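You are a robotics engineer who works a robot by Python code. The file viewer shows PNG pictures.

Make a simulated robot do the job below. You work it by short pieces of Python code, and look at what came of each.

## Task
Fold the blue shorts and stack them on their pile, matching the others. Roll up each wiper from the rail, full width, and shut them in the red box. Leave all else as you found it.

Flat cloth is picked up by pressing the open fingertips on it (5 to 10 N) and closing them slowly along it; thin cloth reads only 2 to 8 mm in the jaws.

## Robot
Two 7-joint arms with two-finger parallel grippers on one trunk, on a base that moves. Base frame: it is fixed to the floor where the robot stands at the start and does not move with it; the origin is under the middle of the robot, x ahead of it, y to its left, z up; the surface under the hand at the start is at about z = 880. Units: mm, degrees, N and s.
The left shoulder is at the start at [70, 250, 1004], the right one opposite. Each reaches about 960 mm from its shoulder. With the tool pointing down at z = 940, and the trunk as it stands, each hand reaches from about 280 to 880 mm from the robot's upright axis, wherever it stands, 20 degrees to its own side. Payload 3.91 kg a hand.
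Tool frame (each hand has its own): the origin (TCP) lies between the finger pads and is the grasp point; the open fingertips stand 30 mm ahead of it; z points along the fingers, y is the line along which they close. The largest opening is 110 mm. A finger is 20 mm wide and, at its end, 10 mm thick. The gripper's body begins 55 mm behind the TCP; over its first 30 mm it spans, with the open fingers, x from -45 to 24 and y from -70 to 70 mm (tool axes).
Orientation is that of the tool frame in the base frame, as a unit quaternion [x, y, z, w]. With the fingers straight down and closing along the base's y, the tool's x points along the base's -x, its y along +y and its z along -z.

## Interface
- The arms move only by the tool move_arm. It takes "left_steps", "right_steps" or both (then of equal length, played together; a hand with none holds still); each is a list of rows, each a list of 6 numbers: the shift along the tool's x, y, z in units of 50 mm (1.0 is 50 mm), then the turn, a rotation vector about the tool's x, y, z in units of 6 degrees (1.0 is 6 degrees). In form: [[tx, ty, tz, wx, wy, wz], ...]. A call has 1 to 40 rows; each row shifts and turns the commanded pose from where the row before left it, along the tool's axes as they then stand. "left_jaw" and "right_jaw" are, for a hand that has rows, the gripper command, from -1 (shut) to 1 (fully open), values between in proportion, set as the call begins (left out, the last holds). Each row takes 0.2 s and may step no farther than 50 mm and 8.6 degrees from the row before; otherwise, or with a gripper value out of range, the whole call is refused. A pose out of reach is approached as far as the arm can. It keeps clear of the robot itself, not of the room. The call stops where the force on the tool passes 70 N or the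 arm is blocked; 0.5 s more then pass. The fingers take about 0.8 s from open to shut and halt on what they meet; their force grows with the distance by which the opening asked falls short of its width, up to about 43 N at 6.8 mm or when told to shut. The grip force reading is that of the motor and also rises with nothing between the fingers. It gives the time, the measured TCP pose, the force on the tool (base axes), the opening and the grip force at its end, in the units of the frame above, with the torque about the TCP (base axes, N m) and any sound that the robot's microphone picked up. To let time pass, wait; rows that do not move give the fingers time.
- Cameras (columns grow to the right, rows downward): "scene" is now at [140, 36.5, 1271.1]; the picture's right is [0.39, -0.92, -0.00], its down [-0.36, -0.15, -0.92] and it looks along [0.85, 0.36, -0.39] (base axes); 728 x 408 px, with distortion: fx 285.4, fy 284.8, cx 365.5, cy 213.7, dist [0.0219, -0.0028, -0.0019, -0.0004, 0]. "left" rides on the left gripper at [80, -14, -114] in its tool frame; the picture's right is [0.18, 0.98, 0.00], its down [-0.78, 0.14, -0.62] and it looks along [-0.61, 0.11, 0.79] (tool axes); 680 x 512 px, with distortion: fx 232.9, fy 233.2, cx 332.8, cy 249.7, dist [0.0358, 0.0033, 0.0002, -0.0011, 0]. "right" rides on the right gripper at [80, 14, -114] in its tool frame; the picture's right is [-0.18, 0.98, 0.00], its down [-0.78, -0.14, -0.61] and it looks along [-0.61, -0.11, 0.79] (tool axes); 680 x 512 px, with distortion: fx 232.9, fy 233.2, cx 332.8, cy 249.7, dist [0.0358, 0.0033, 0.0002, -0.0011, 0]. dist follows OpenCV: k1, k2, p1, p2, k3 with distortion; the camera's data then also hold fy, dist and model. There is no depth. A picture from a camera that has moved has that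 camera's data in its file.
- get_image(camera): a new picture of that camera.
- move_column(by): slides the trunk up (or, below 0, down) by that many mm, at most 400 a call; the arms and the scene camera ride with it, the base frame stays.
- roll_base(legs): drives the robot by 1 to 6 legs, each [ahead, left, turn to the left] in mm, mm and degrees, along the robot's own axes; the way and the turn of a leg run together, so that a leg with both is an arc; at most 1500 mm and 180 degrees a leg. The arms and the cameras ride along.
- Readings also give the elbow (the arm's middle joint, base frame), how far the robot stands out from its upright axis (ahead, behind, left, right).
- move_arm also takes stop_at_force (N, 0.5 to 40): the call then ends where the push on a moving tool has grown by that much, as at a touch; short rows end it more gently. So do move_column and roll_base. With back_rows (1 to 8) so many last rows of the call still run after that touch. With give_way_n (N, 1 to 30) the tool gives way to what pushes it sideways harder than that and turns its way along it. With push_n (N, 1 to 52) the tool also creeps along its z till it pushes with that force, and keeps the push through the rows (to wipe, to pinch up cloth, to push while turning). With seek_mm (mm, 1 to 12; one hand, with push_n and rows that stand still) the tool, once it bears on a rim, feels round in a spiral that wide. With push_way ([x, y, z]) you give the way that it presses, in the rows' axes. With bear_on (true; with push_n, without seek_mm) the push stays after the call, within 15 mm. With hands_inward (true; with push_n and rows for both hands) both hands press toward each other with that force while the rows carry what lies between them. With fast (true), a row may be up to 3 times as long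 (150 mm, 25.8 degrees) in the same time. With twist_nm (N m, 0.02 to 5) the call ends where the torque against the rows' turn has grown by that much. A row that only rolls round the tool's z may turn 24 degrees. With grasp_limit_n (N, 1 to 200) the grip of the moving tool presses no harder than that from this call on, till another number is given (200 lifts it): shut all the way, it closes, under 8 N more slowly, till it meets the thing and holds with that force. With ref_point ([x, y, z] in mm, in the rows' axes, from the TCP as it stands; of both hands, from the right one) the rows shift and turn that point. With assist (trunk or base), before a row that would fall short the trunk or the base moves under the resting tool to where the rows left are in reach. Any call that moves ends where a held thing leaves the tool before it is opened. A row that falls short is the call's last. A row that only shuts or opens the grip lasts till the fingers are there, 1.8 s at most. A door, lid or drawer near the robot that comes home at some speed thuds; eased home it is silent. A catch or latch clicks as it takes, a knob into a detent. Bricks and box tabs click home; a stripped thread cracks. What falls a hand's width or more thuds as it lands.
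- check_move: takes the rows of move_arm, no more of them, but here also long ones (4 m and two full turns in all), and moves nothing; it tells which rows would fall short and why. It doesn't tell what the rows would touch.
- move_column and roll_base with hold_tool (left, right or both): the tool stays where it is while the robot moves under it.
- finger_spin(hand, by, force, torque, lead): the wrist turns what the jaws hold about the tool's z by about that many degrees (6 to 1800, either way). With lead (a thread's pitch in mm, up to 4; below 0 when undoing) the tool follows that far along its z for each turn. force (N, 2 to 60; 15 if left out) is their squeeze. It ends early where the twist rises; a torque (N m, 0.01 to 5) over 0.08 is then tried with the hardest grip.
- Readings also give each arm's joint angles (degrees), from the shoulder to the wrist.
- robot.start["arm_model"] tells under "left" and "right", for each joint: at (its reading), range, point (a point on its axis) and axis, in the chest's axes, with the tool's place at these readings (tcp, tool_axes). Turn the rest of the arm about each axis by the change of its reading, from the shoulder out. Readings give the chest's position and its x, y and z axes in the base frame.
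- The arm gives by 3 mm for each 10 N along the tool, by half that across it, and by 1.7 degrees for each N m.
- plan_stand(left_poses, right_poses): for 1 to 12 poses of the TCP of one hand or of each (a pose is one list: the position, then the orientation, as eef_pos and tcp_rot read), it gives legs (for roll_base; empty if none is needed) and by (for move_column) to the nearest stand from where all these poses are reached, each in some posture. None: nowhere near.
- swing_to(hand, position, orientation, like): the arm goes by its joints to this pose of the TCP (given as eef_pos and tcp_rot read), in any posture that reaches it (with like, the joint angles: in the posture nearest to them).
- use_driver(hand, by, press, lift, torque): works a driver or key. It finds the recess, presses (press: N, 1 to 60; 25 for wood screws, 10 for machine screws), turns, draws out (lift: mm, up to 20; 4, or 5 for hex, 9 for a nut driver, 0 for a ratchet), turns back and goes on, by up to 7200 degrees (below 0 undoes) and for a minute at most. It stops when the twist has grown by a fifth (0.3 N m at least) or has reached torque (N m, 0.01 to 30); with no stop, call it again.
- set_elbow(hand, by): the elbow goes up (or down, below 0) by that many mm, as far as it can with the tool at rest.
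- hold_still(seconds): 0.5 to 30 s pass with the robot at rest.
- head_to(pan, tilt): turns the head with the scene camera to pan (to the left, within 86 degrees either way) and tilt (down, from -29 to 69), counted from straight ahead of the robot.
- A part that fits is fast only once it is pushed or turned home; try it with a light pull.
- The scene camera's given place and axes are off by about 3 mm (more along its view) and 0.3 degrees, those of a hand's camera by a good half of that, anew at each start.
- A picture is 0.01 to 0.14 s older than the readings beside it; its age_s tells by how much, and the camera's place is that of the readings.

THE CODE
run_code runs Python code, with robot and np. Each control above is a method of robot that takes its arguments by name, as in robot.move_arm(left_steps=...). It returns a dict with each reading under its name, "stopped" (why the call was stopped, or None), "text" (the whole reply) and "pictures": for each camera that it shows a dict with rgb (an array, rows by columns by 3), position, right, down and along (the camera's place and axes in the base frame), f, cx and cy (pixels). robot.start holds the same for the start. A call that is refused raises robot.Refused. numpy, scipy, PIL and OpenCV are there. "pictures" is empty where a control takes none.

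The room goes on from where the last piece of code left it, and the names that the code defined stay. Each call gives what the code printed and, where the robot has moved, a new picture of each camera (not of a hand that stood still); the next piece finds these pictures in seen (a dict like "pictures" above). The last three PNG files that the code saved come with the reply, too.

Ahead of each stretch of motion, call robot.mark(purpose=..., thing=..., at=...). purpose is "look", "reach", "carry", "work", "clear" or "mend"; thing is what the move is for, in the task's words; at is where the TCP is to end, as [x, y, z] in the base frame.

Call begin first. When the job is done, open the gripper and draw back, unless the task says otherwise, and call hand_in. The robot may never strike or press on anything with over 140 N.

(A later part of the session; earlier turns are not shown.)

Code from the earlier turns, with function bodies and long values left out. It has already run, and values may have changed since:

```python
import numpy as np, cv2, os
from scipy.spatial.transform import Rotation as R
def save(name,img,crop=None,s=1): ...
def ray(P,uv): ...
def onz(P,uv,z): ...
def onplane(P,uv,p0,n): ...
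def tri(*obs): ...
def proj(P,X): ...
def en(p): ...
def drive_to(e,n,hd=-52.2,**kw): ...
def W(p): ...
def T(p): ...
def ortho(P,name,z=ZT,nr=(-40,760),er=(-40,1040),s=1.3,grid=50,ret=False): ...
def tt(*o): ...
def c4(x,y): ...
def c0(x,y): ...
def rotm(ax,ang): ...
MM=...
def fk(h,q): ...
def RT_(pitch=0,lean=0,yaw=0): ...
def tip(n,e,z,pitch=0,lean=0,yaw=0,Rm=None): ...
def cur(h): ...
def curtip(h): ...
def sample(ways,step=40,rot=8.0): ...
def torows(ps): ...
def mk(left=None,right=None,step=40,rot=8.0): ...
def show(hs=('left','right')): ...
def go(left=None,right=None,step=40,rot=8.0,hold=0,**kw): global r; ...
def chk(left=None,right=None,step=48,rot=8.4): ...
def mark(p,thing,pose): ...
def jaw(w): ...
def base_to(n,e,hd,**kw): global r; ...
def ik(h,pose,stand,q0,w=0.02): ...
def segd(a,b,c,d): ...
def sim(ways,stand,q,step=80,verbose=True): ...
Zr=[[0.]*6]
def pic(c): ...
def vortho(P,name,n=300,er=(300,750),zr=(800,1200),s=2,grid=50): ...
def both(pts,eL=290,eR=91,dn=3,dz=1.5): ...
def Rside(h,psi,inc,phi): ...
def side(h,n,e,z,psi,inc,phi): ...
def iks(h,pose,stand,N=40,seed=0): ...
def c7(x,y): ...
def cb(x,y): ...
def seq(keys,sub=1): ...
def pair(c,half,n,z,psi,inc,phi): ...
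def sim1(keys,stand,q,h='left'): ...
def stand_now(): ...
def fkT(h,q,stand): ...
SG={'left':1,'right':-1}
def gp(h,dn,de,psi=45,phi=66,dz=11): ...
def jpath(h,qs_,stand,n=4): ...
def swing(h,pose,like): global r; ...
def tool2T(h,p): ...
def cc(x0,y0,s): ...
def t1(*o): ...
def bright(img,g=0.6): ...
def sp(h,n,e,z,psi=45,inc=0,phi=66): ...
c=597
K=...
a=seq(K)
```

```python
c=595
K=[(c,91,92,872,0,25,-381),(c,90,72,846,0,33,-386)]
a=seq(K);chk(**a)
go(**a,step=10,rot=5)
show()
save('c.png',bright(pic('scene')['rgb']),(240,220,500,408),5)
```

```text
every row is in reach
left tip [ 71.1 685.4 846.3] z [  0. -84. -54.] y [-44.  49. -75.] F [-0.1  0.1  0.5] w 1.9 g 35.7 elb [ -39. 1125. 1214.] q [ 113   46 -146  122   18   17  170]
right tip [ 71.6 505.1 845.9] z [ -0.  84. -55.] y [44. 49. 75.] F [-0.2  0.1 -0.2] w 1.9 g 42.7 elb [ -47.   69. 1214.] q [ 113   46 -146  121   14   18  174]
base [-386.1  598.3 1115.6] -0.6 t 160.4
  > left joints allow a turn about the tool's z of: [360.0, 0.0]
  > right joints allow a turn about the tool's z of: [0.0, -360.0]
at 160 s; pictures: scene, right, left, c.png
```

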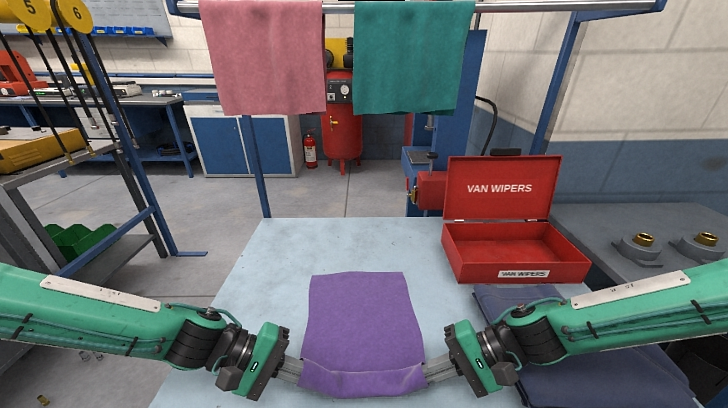

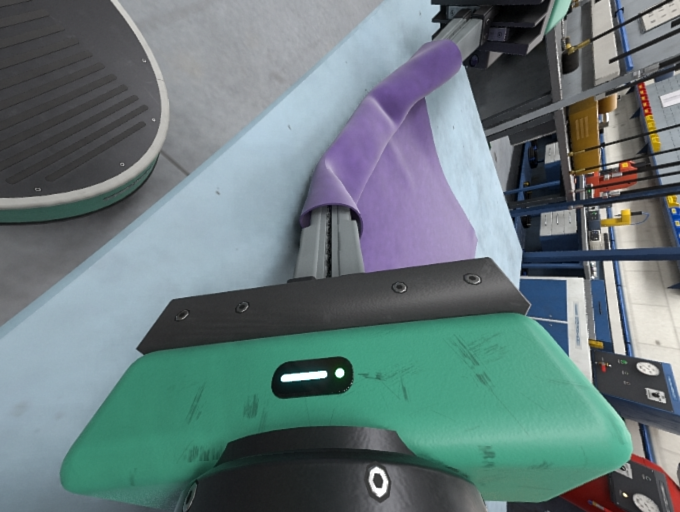

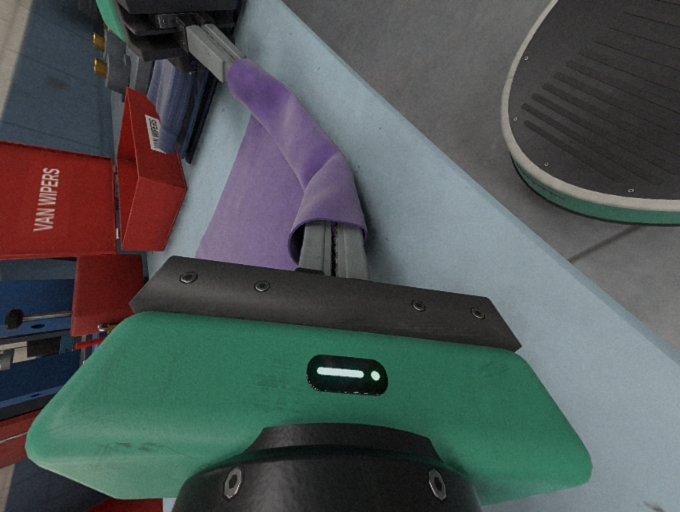

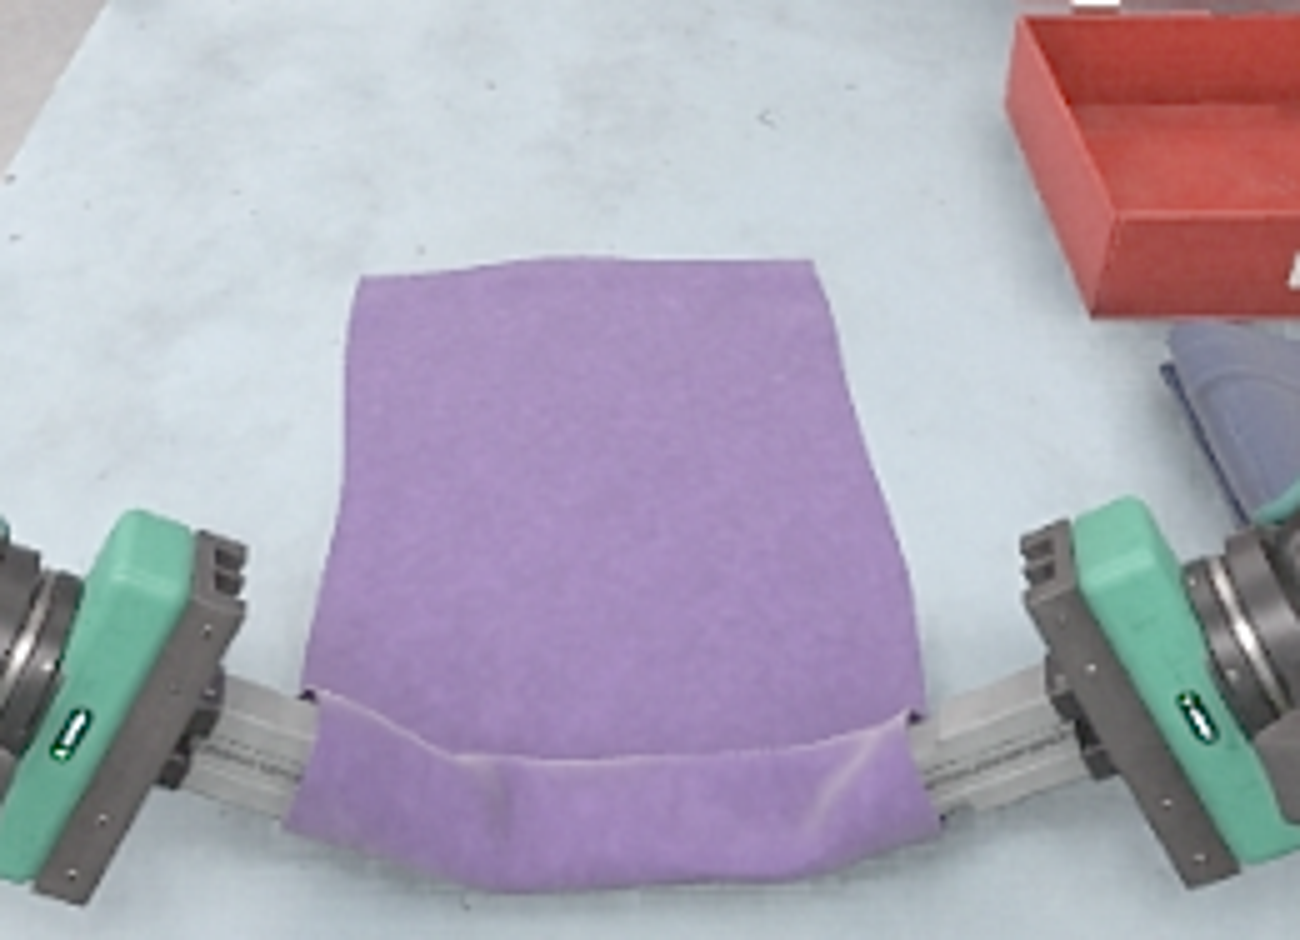

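```python
mark("clear","purple wiper",side('left',72,740,860,0,33,-200))
r=robot.move_arm(left_steps=Zr*2,right_steps=Zr*2,left_jaw=jaw(9),right_jaw=jaw(9))
go(**seq([(c,110,72,849,0,33,-384),(c,150,72,856,0,33,-382)]),step=10)
show()
save('c.png',bright(pic('scene')['rgb']),(240,220,500,408),5)
save('a.png',bright(pic('left')['rgb']),(200,20,460,280),4);save('b.png',bright(pic('right')['rgb']),(220,20,480,280),4)
```

```text
left tip [ 72.5 700.1 847.2] z [  1. -84. -54.] y [-40.  49. -77.] F [-0.4 -0.1  0.6] w 8.1 g 0.0 elb [ -52. 1139. 1211.] q [ 114   48 -147  122   12   18  172]
right tip [ 72.5 489.3 846.9] z [  1.  84. -54.] y [41. 49. 77.] F [-0.1  0.1 -0.2] w 8.6 g 0.0 elb [ -60.   56. 1213.] q [ 114   48 -147  122   12   20  171]
base [-386.   598.3 1114.5] -0.6 t 162.7
  > left hand out of reach, approached as far as the arm can: row 3 (row 3: joint 3, 7 at its end (1 is at the shoulder); short by 11.0 mm and 1.0 degrees)
  > right hand out of reach, approached as far as the arm can: row 3 (row 3: joint 3, 7 at its end (1 is at the shoulder); short by 11.0 mm and 1.0 degrees)
  > left joints allow a turn about the tool's z of: [360.0, 0.0]
  > right joints allow a turn about the tool's z of: [0.0, -360.0]
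at 163 s; pictures: scene, right, left, c.png, a.png, b.png
```

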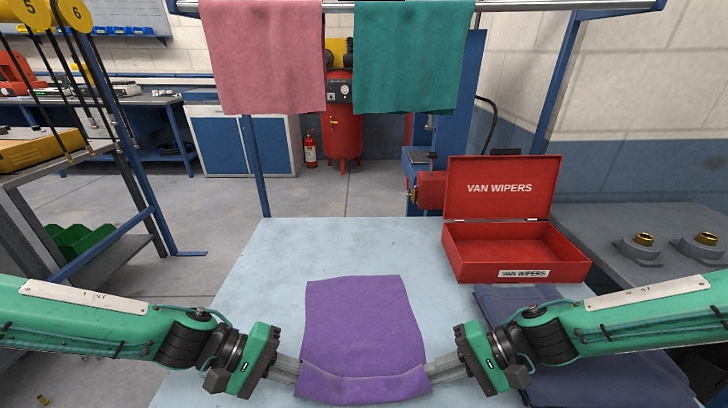

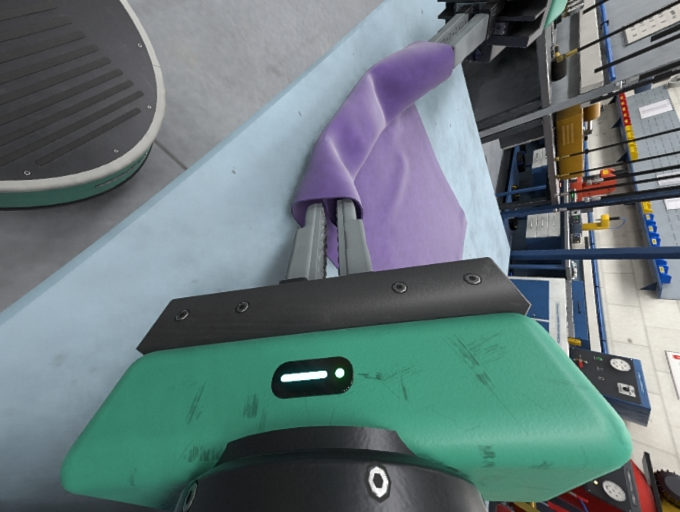

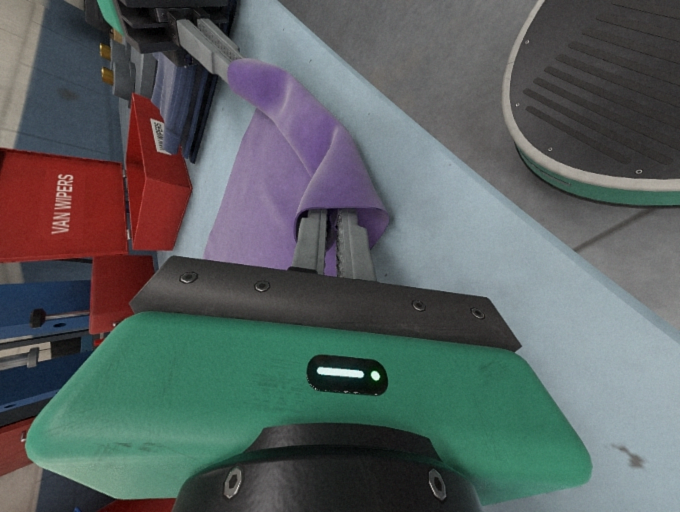

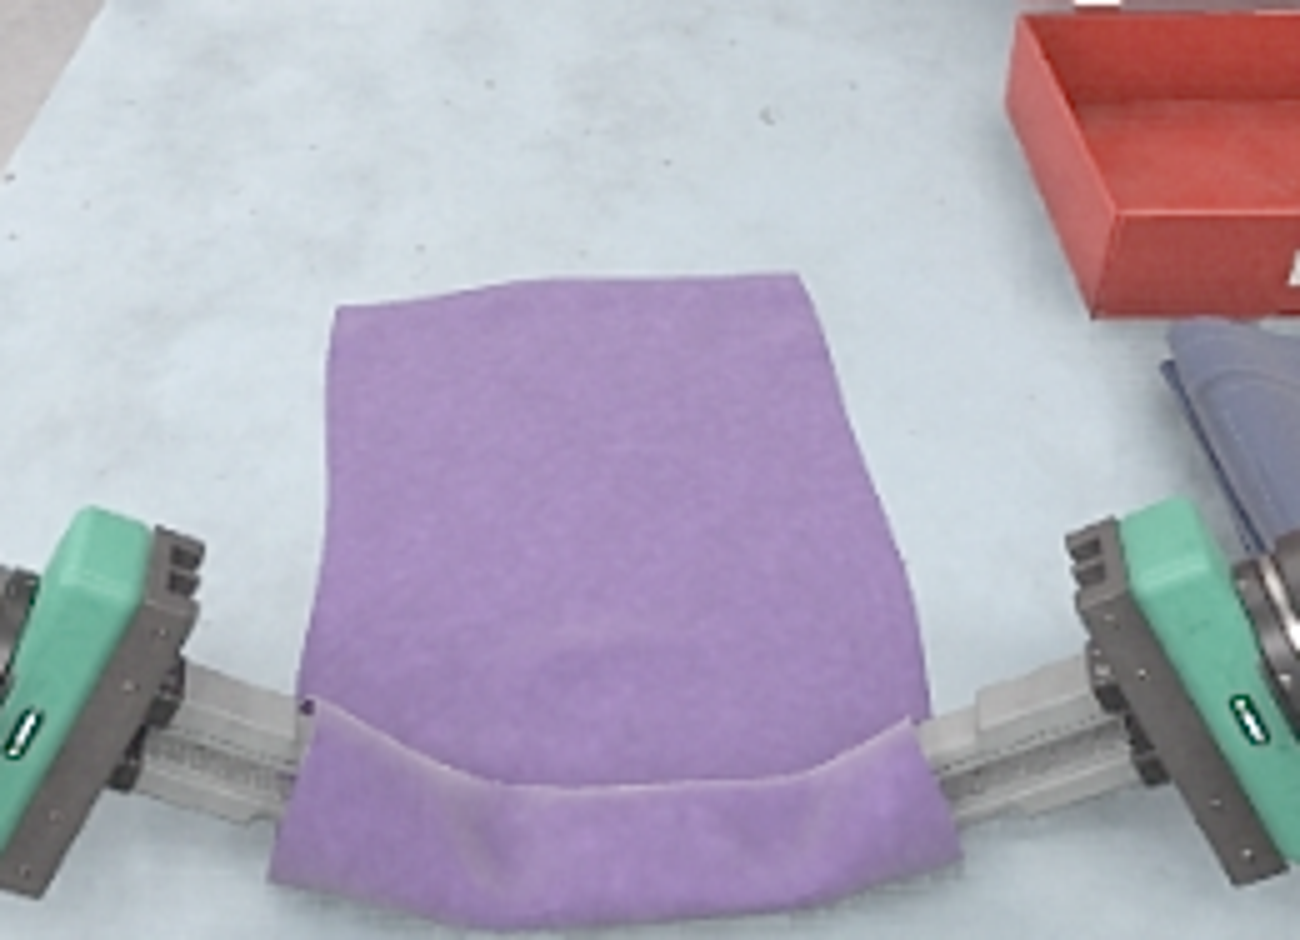

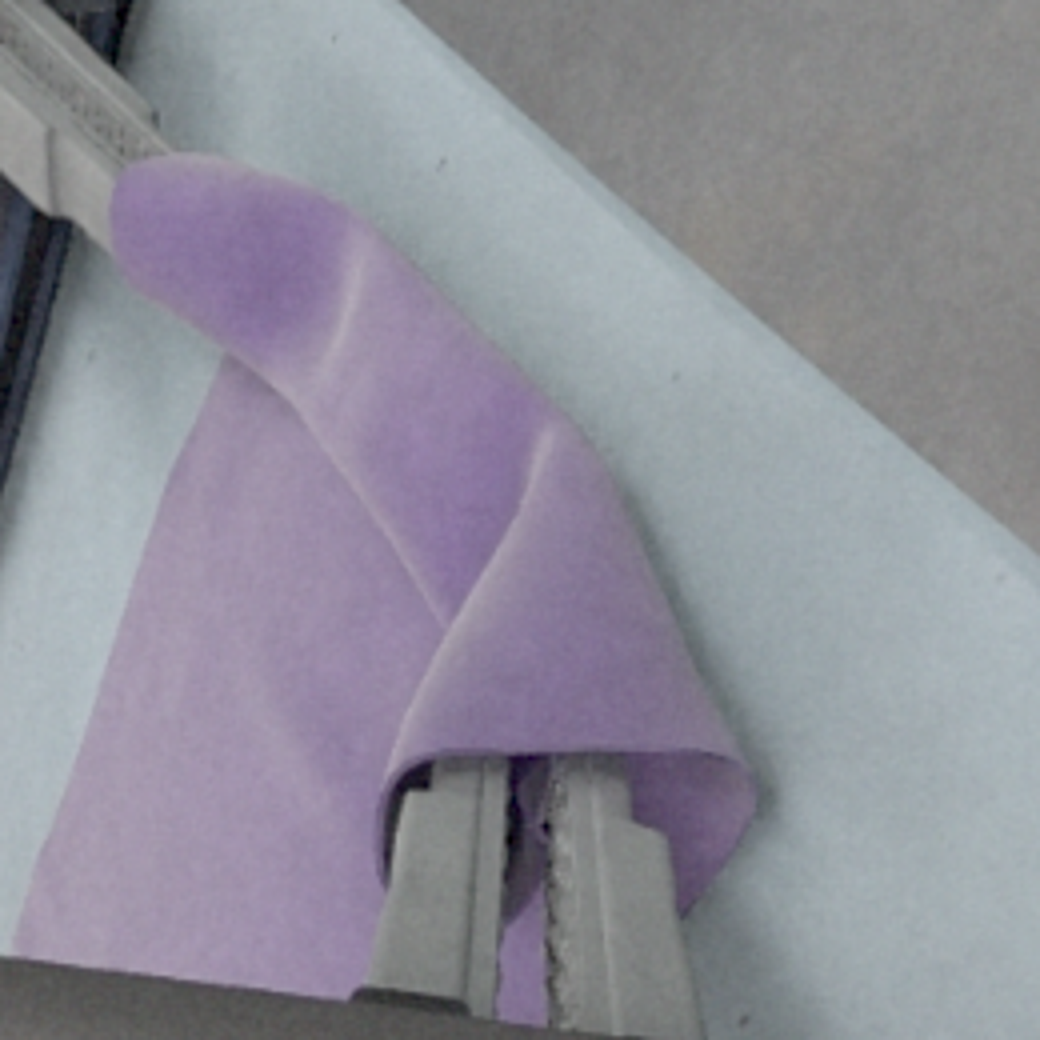

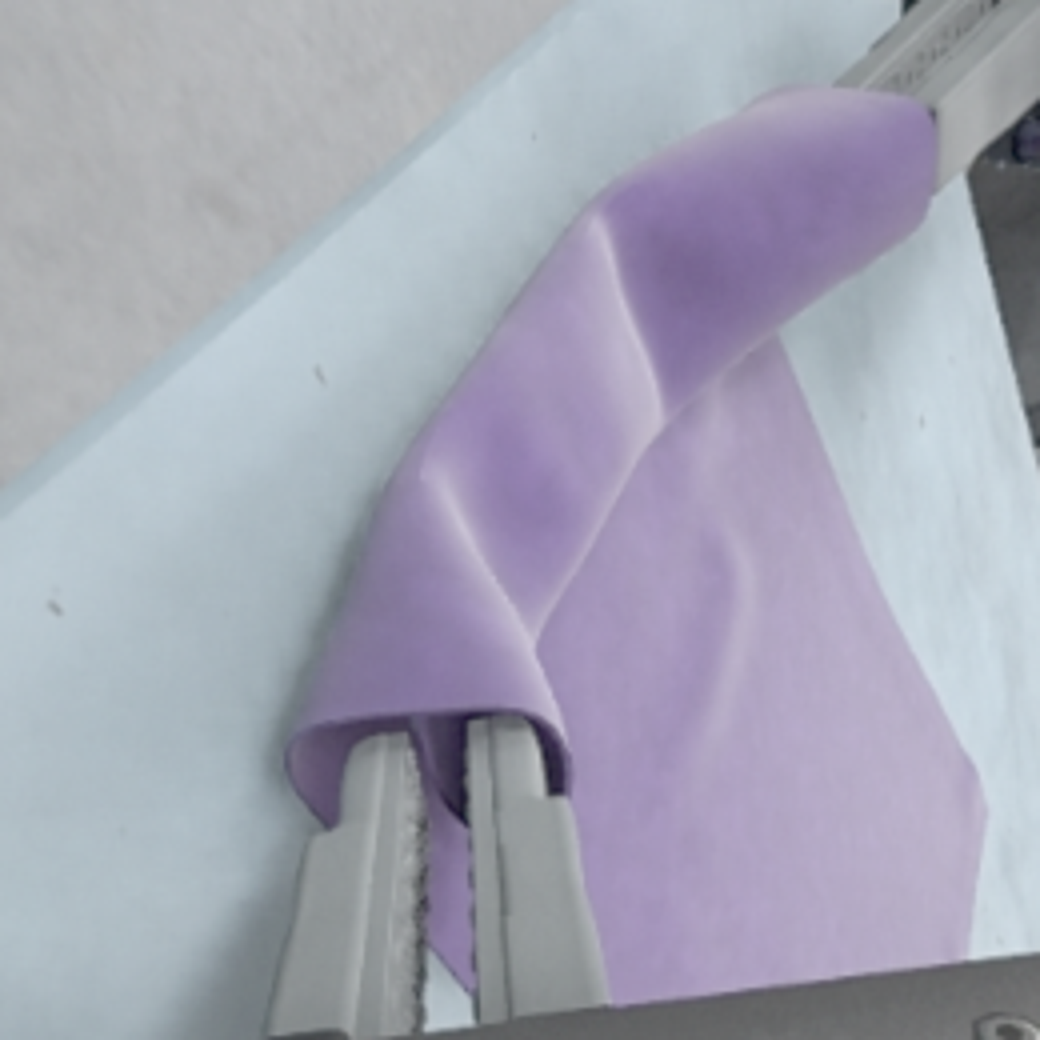

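```python
a=seq([(c,125,72,848,0,33,-373),(c,155,72,852,0,33,-362)]);chk(**a)
go(**a,step=10,rot=5)
show()
save('c.png',bright(pic('scene')['rgb']),(240,220,500,408),5)
save('a.png',bright(pic('left')['rgb']),(200,20,460,280),4);save('b.png',bright(pic('right')['rgb']),(220,20,480,280),4)
```

```text
every row is in reach
left tip [ 72.2 750.7 852.2] z [ -0. -84. -54.] y [ -3.  54. -84.] F [-0.3 -0.1  0.4] w 8.1 g 0.0 elb [ -99. 1178. 1196.] q [ 116   57 -147  121   -7   26  165]
right tip [ 72.  439.9 851.9] z [  0.  84. -54.] y [ 3. 54. 84.] F [-0.1  0.6  0. ] w 8.6 g 0.1 elb [-107.   18. 1197.] q [ 116   57 -147  120   -6   27  164]
base [-386.1  598.3 1113.6] -0.6 t 164.3
  > left joints allow a turn about the tool's z of: [360.0, 0.0]
  > right joints allow a turn about the tool's z of: [10.0, -360.0]
at 164 s; pictures: scene, right, left, c.png, a.png, b.png
```

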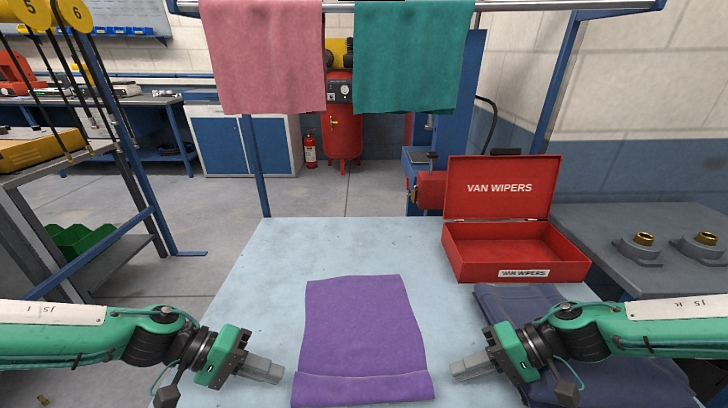

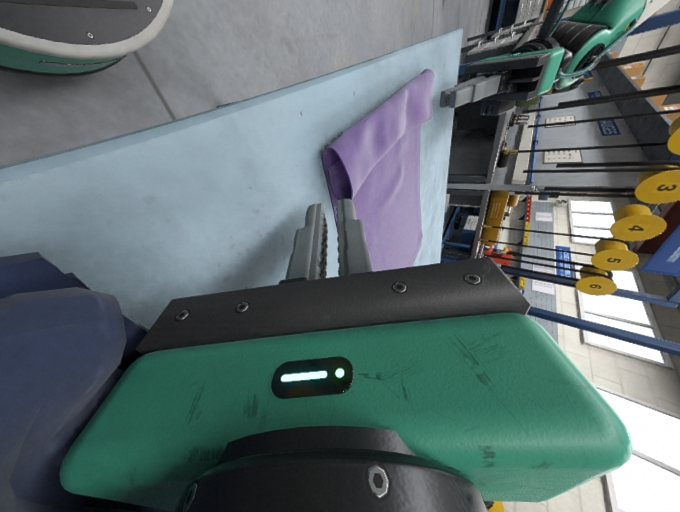

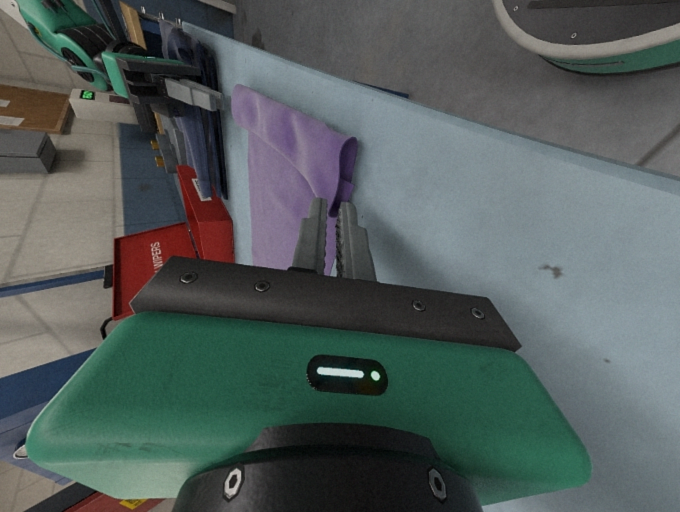

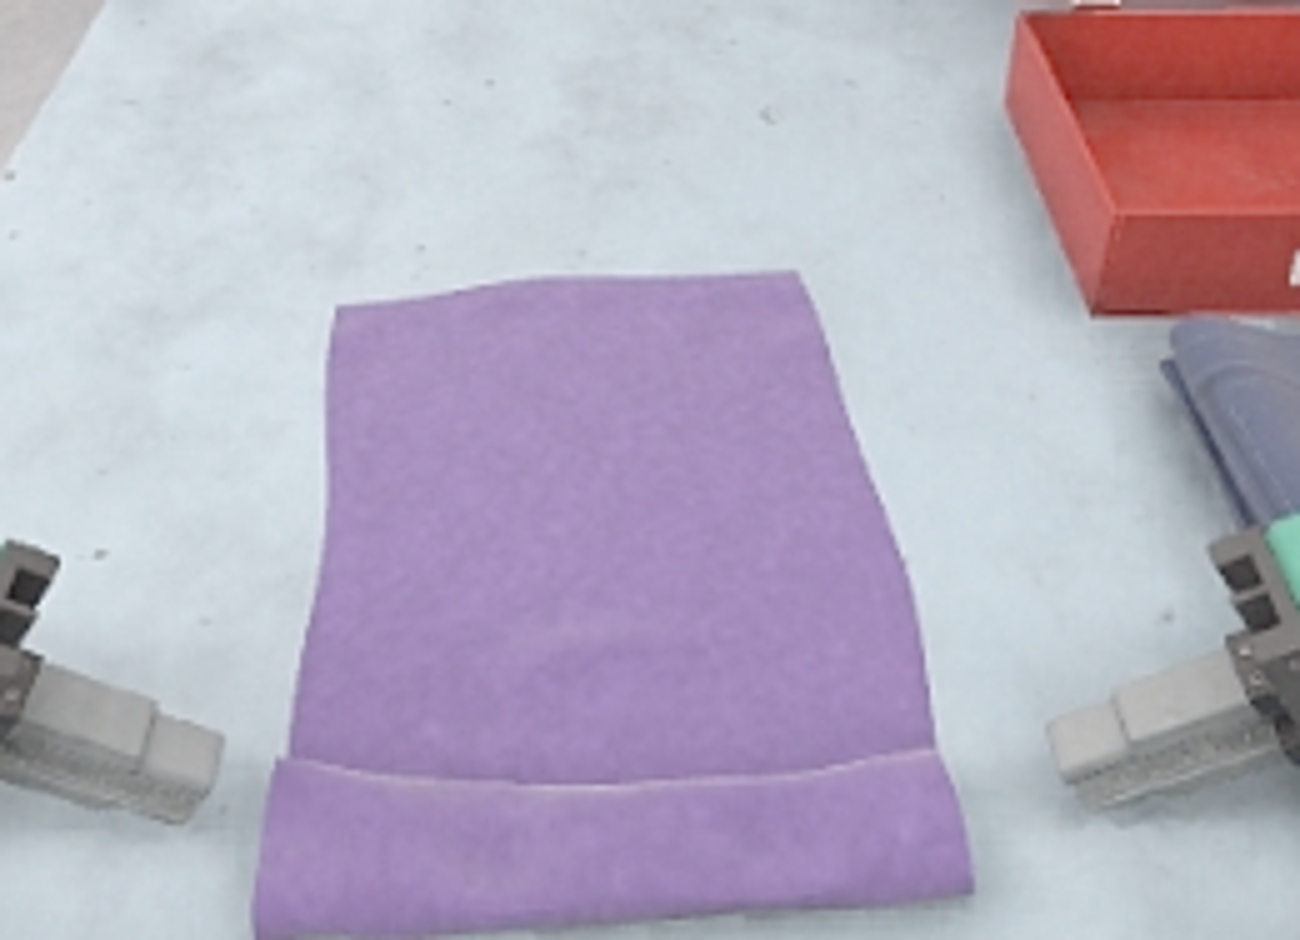

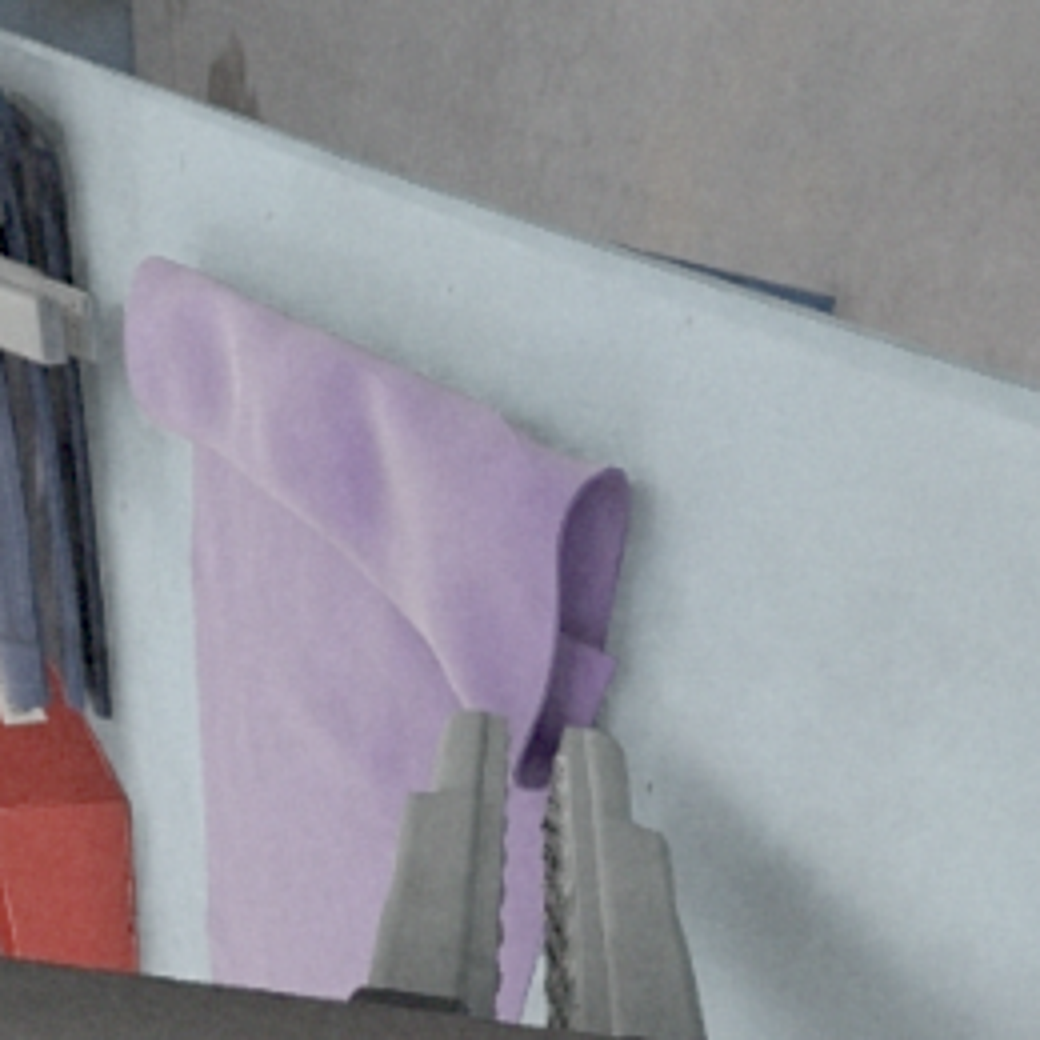

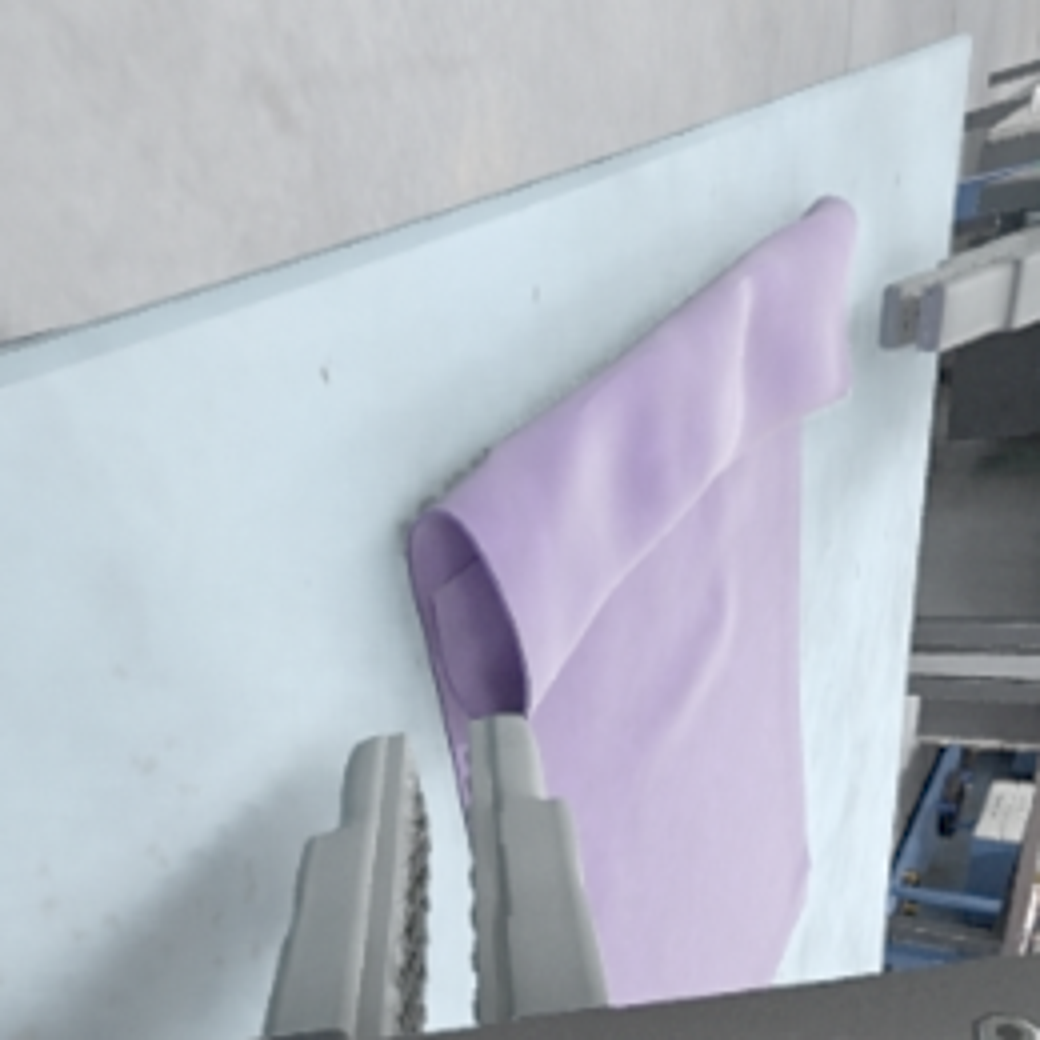

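```python
save('c.png',bright(seen['scene']['rgb']),(440,260,660,408),6)
save('b.png',bright(seen['left']['rgb']),(60,0,260,220),5)
ortho(seen['scene'],'a.png',z=826,er=(250,800),nr=(0,450),s=2)
```

```text
at 164 s; pictures: c.png, b.png, a.png
```

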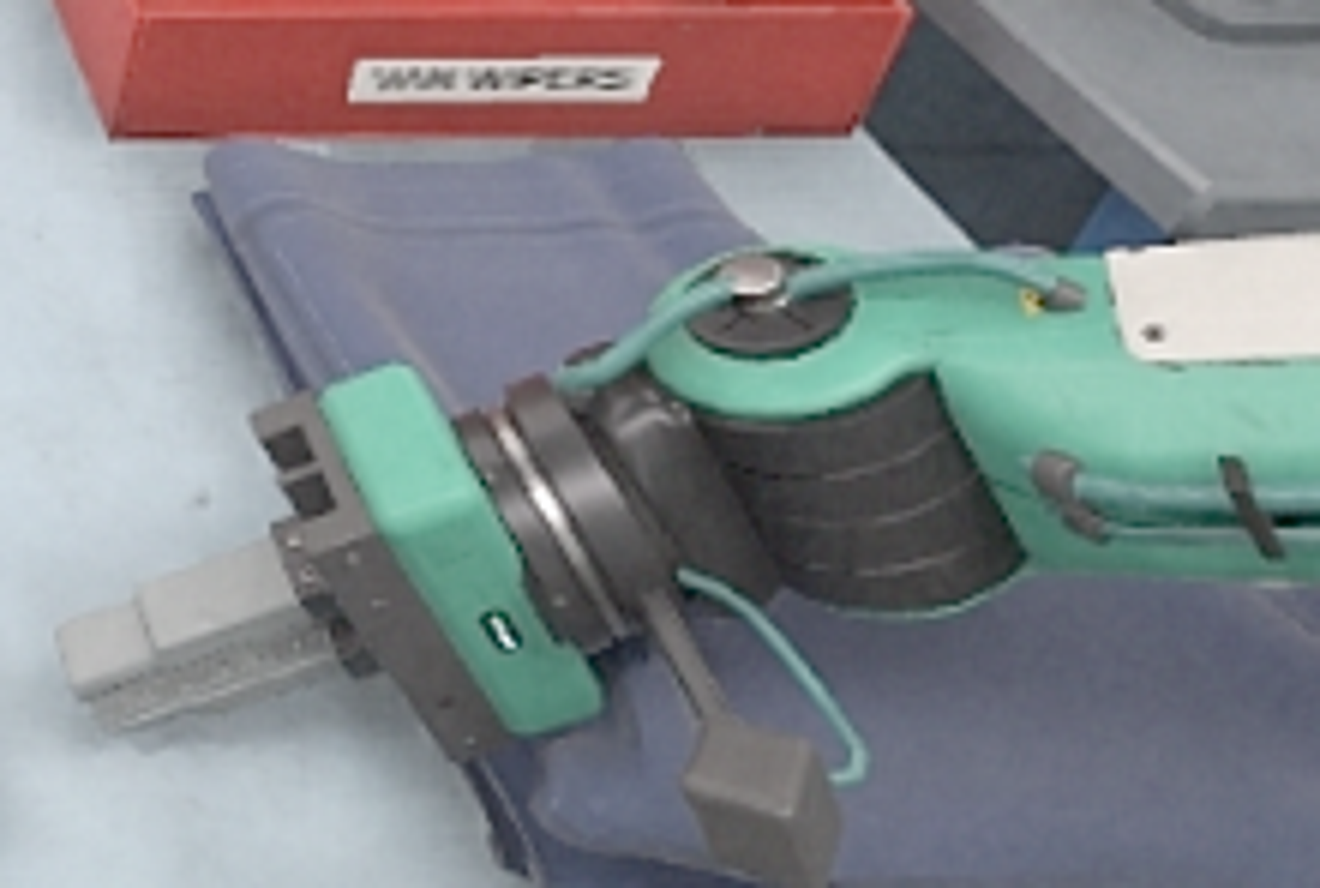

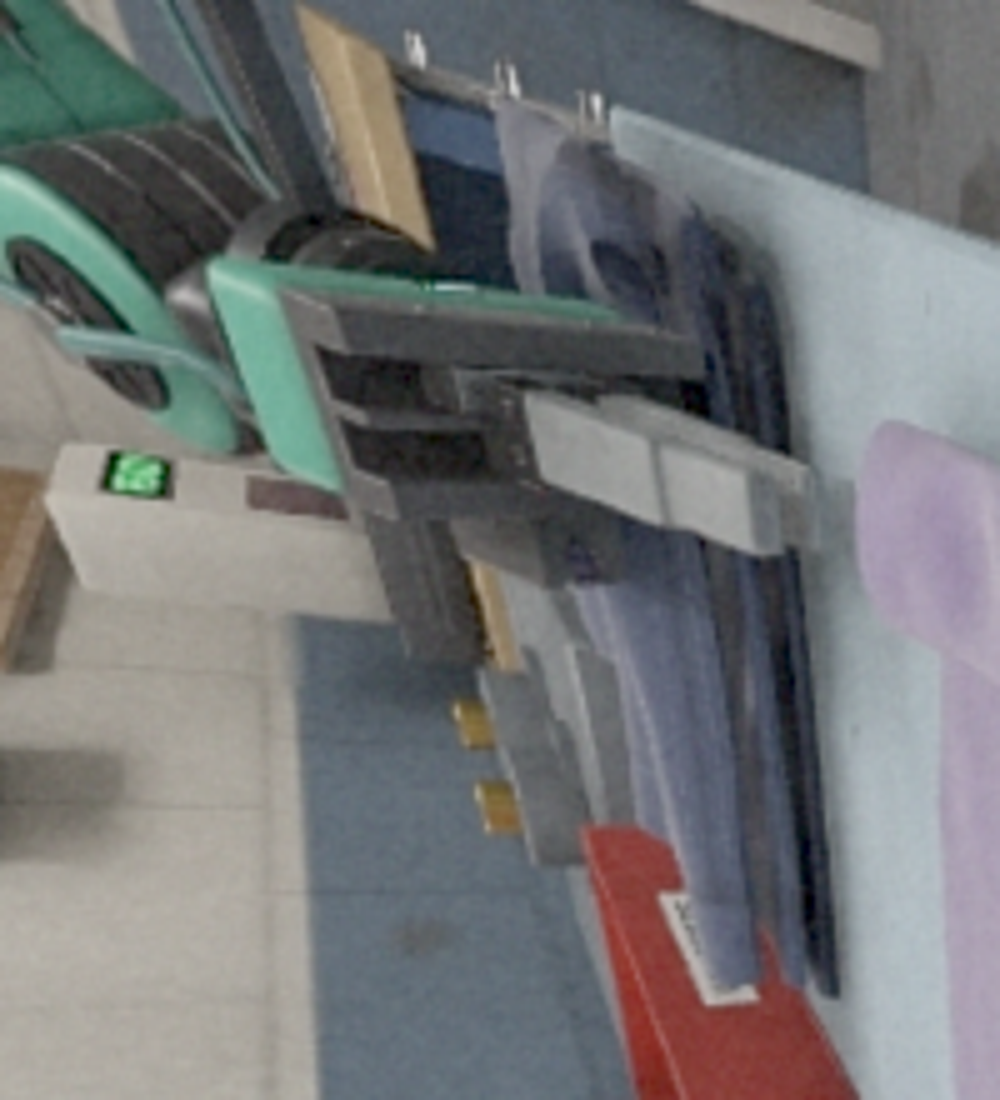

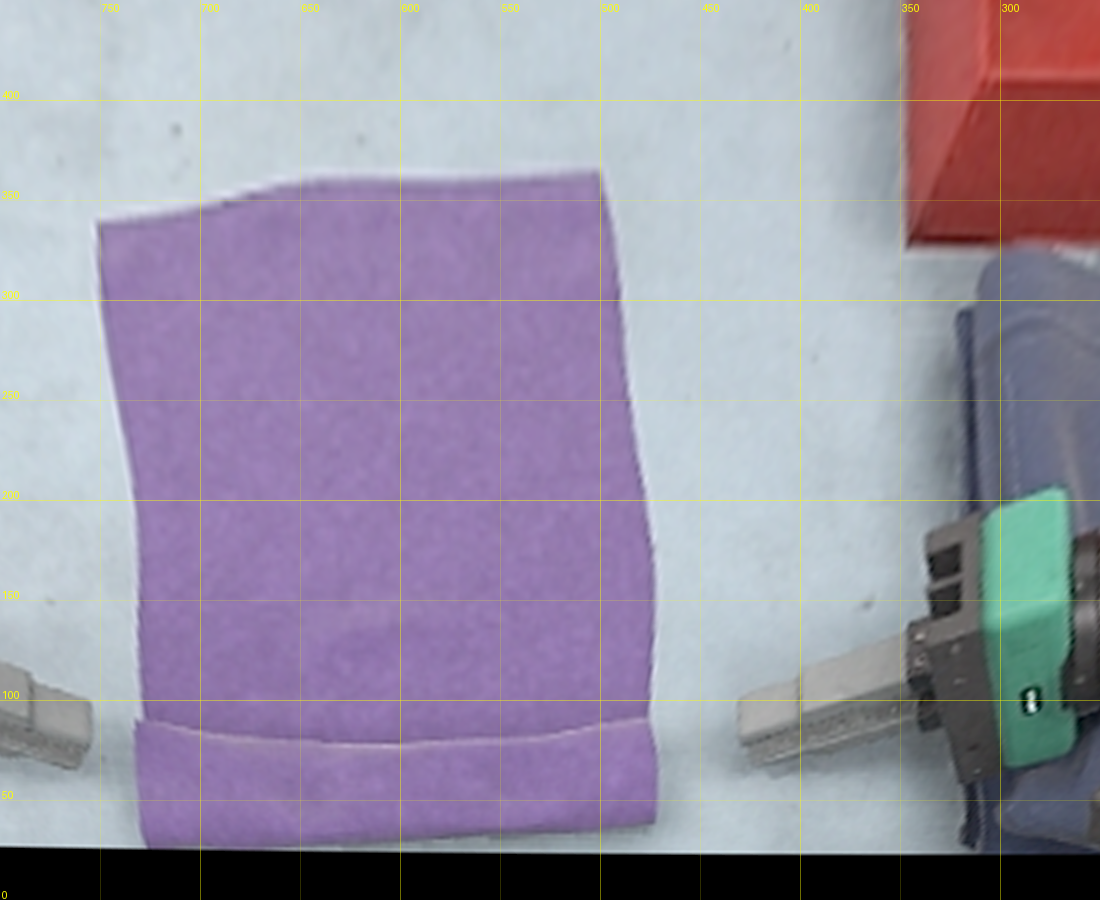

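```python
def Rgrip(h,t,inc=72,px=90): return R.from_euler('y',t,degrees=True).as_matrix()@Rside(h,0,inc,px)
def gpose(h,n,e,z,t,inc=72,px=90): return tip(n,e,z,Rm=Rgrip(h,t,inc,px))
s0=stand_now();q0={h:np.array(r[h+'_joint angles']) for h in MM}
c=601
for px,inc,K in[(90,72,[(595,135,72,900,0,45,-350),(c,120,65,920,0,62,-250),(c,90,60,900,0,72,-130),(c,70,55,870,0,72,-90)]),(-90,88,[(595,135,72,900,0,45,-350),(c,100,65,900,0,70,-300),(c,70,55,870,0,88,-270)])]:
    print('px',px)
    a=seq(K);q=sim({h:[cur(h)]+a[h] for h in MM},s0,q0)
    for t0,t1_,n in[(0,-30,70),(-30,0,90),(0,30,90),(30,55,90),(55,65,90)]:
        q=sim({h:[gpose(h,n,c+SG[h]*70,835,t0,inc,px),gpose(h,n,c+SG[h]*70,835,t1_,inc,px)] for h in MM},s0,q)
```

```text
px 90
err 19.2 clear 52 ('left', array([ 113,   37, -122,  126,  -82,   47,   -8]), array([  -1., 1071., 1234.])) ('right', array([ 112,   35, -122,  125,  -82,   47,   -8]), array([  -2.,  131., 1234.]))
err 0.0 clear 52 ('left', array([  99,   38, -120,  138, -141,   60,   23]), array([  14., 1078., 1157.])) ('right', array([  99,   36, -120,  137, -141,   60,   23]), array([  13.,  124., 1158.]))
err 0.0 clear 52 ('left', array([  99,   39, -113,  120,  -88,   54,  -11]), array([  11., 1082., 1160.])) ('right', array([  99,   37, -112,  119,  -88,   55,  -12]), array([  10.,  120., 1158.]))
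err 0.0 clear 52 ('left', array([  90,   35, -105,  100,  -56,   73,  -29]), array([  31., 1057., 1112.])) ('right', array([  90,   33, -104,   99,  -56,   73,  -29]), array([  29.,  145., 1109.]))
err 0.0 clear 52 ('left', array([  83,   29, -104,   83,  -39,   90,  -34]), array([  48., 1020., 1067.])) ('right', array([  83,   27, -103,   81,  -39,   91,  -33]), array([  45.,  183., 1064.]))
err 0.0 clear 52 ('left', array([  80,   26, -104,   76,  -33,   97,  -33]), array([  52., 1003., 1048.])) ('right', array([  80,   24, -103,   75,  -33,   98,  -33]), array([  49.,  199., 1044.]))
px -90
err 20.8 clear -3 ('left', array([ 134,    9, -144,  123,  -58,   34,  165]), array([ -17.,  896., 1381.])) ('right', array([ 134,    7, -143,  122,  -56,   34,  164]), array([ -22.,  309., 1382.]))
err 85.8 clear -15 ('left', array([ 135,    3, -147,  123,  -73,   28,  172]), array([ -19.,  857., 1388.])) ('right', array([ 137,   -1, -147,  122,  -70,   26,  172]), array([ -31.,  366., 1395.]))
err 80.6 clear -3 ('left', array([ 127,   10, -144,  117,  -63,   36,  165]), array([  15.,  903., 1340.])) ('right', array([ 127,    8, -143,  115,  -61,   36,  164]), array([  10.,  302., 1341.]))
err 0.0 clear -3 ('left', array([ 111,   17, -133,   96,  -39,   68,  141]), array([  57.,  944., 1240.])) ('right', array([ 111,   14, -133,   95,  -38,   68,  140]), array([  53.,  260., 1240.]))
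err 0.0 clear -3 ('left', array([  99,   13, -131,   78,  -26,   92,  133]), array([  79.,  922., 1165.])) ('right', array([  99,   11, -131,   76,  -25,   93,  133]), array([  75.,  282., 1164.]))
err 0.0 clear -3 ('left', array([  94,   12, -130,   71,  -21,  101,  132]), array([  84.,  909., 1133.])) ('right', array([  94,    9, -130,   69,  -21,  102,  132]), array([  80.,  295., 1131.]))
at 164 s; pictures: none, as the robot has not moved
```

```python
K=[(597,138,72,890,0,36,-338),(c,125,70,925,0,55,-260),(c,100,62,905,0,68,-160),(c,72,57,868,0,72,-90)]
a=seq(K);chk(**a)
mark("reach","purple wiper",a['left'][-1])
go(**a,step=25,rot=8.4,left_jaw=jaw(68),right_jaw=jaw(68))
show()
r=robot.head_to(pan=0,tilt=40)
Sx=pic('scene')
ortho(Sx,'a.png',z=826,er=(250,800),nr=(-20,430),s=2)
save('b.png',bright(Sx['rgb']),(440,200,680,400),5)
```

```text
every row is in reach
left tip [ 57.7 673.3 867.8] z [ -0. -31. -95.] y [-100.   -0.    0.] F [-0.7 -0.2 -0.7] w 67.8 g 0.0 elb [  -0. 1087. 1200.] q [ 107   40 -115  127  -86   53   -6]
right tip [ 56.9 529.5 867.9] z [ -0.  31. -95.] y [100.   1.  -0.] F [ 0.2 -0.2  0.7] w 67.8 g 0.1 elb [  -2.  117. 1204.] q [ 107   38 -116  126  -85   52   -7]
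base [-386.1  598.3 1115.2] -0.6 t 171.4
  > left joints allow a turn about the tool's z of: [160.0, -180.0]
  > right joints allow a turn about the tool's z of: [200.0, -160.0]
at 173 s; pictures: scene, right, left, a.png, b.png
```

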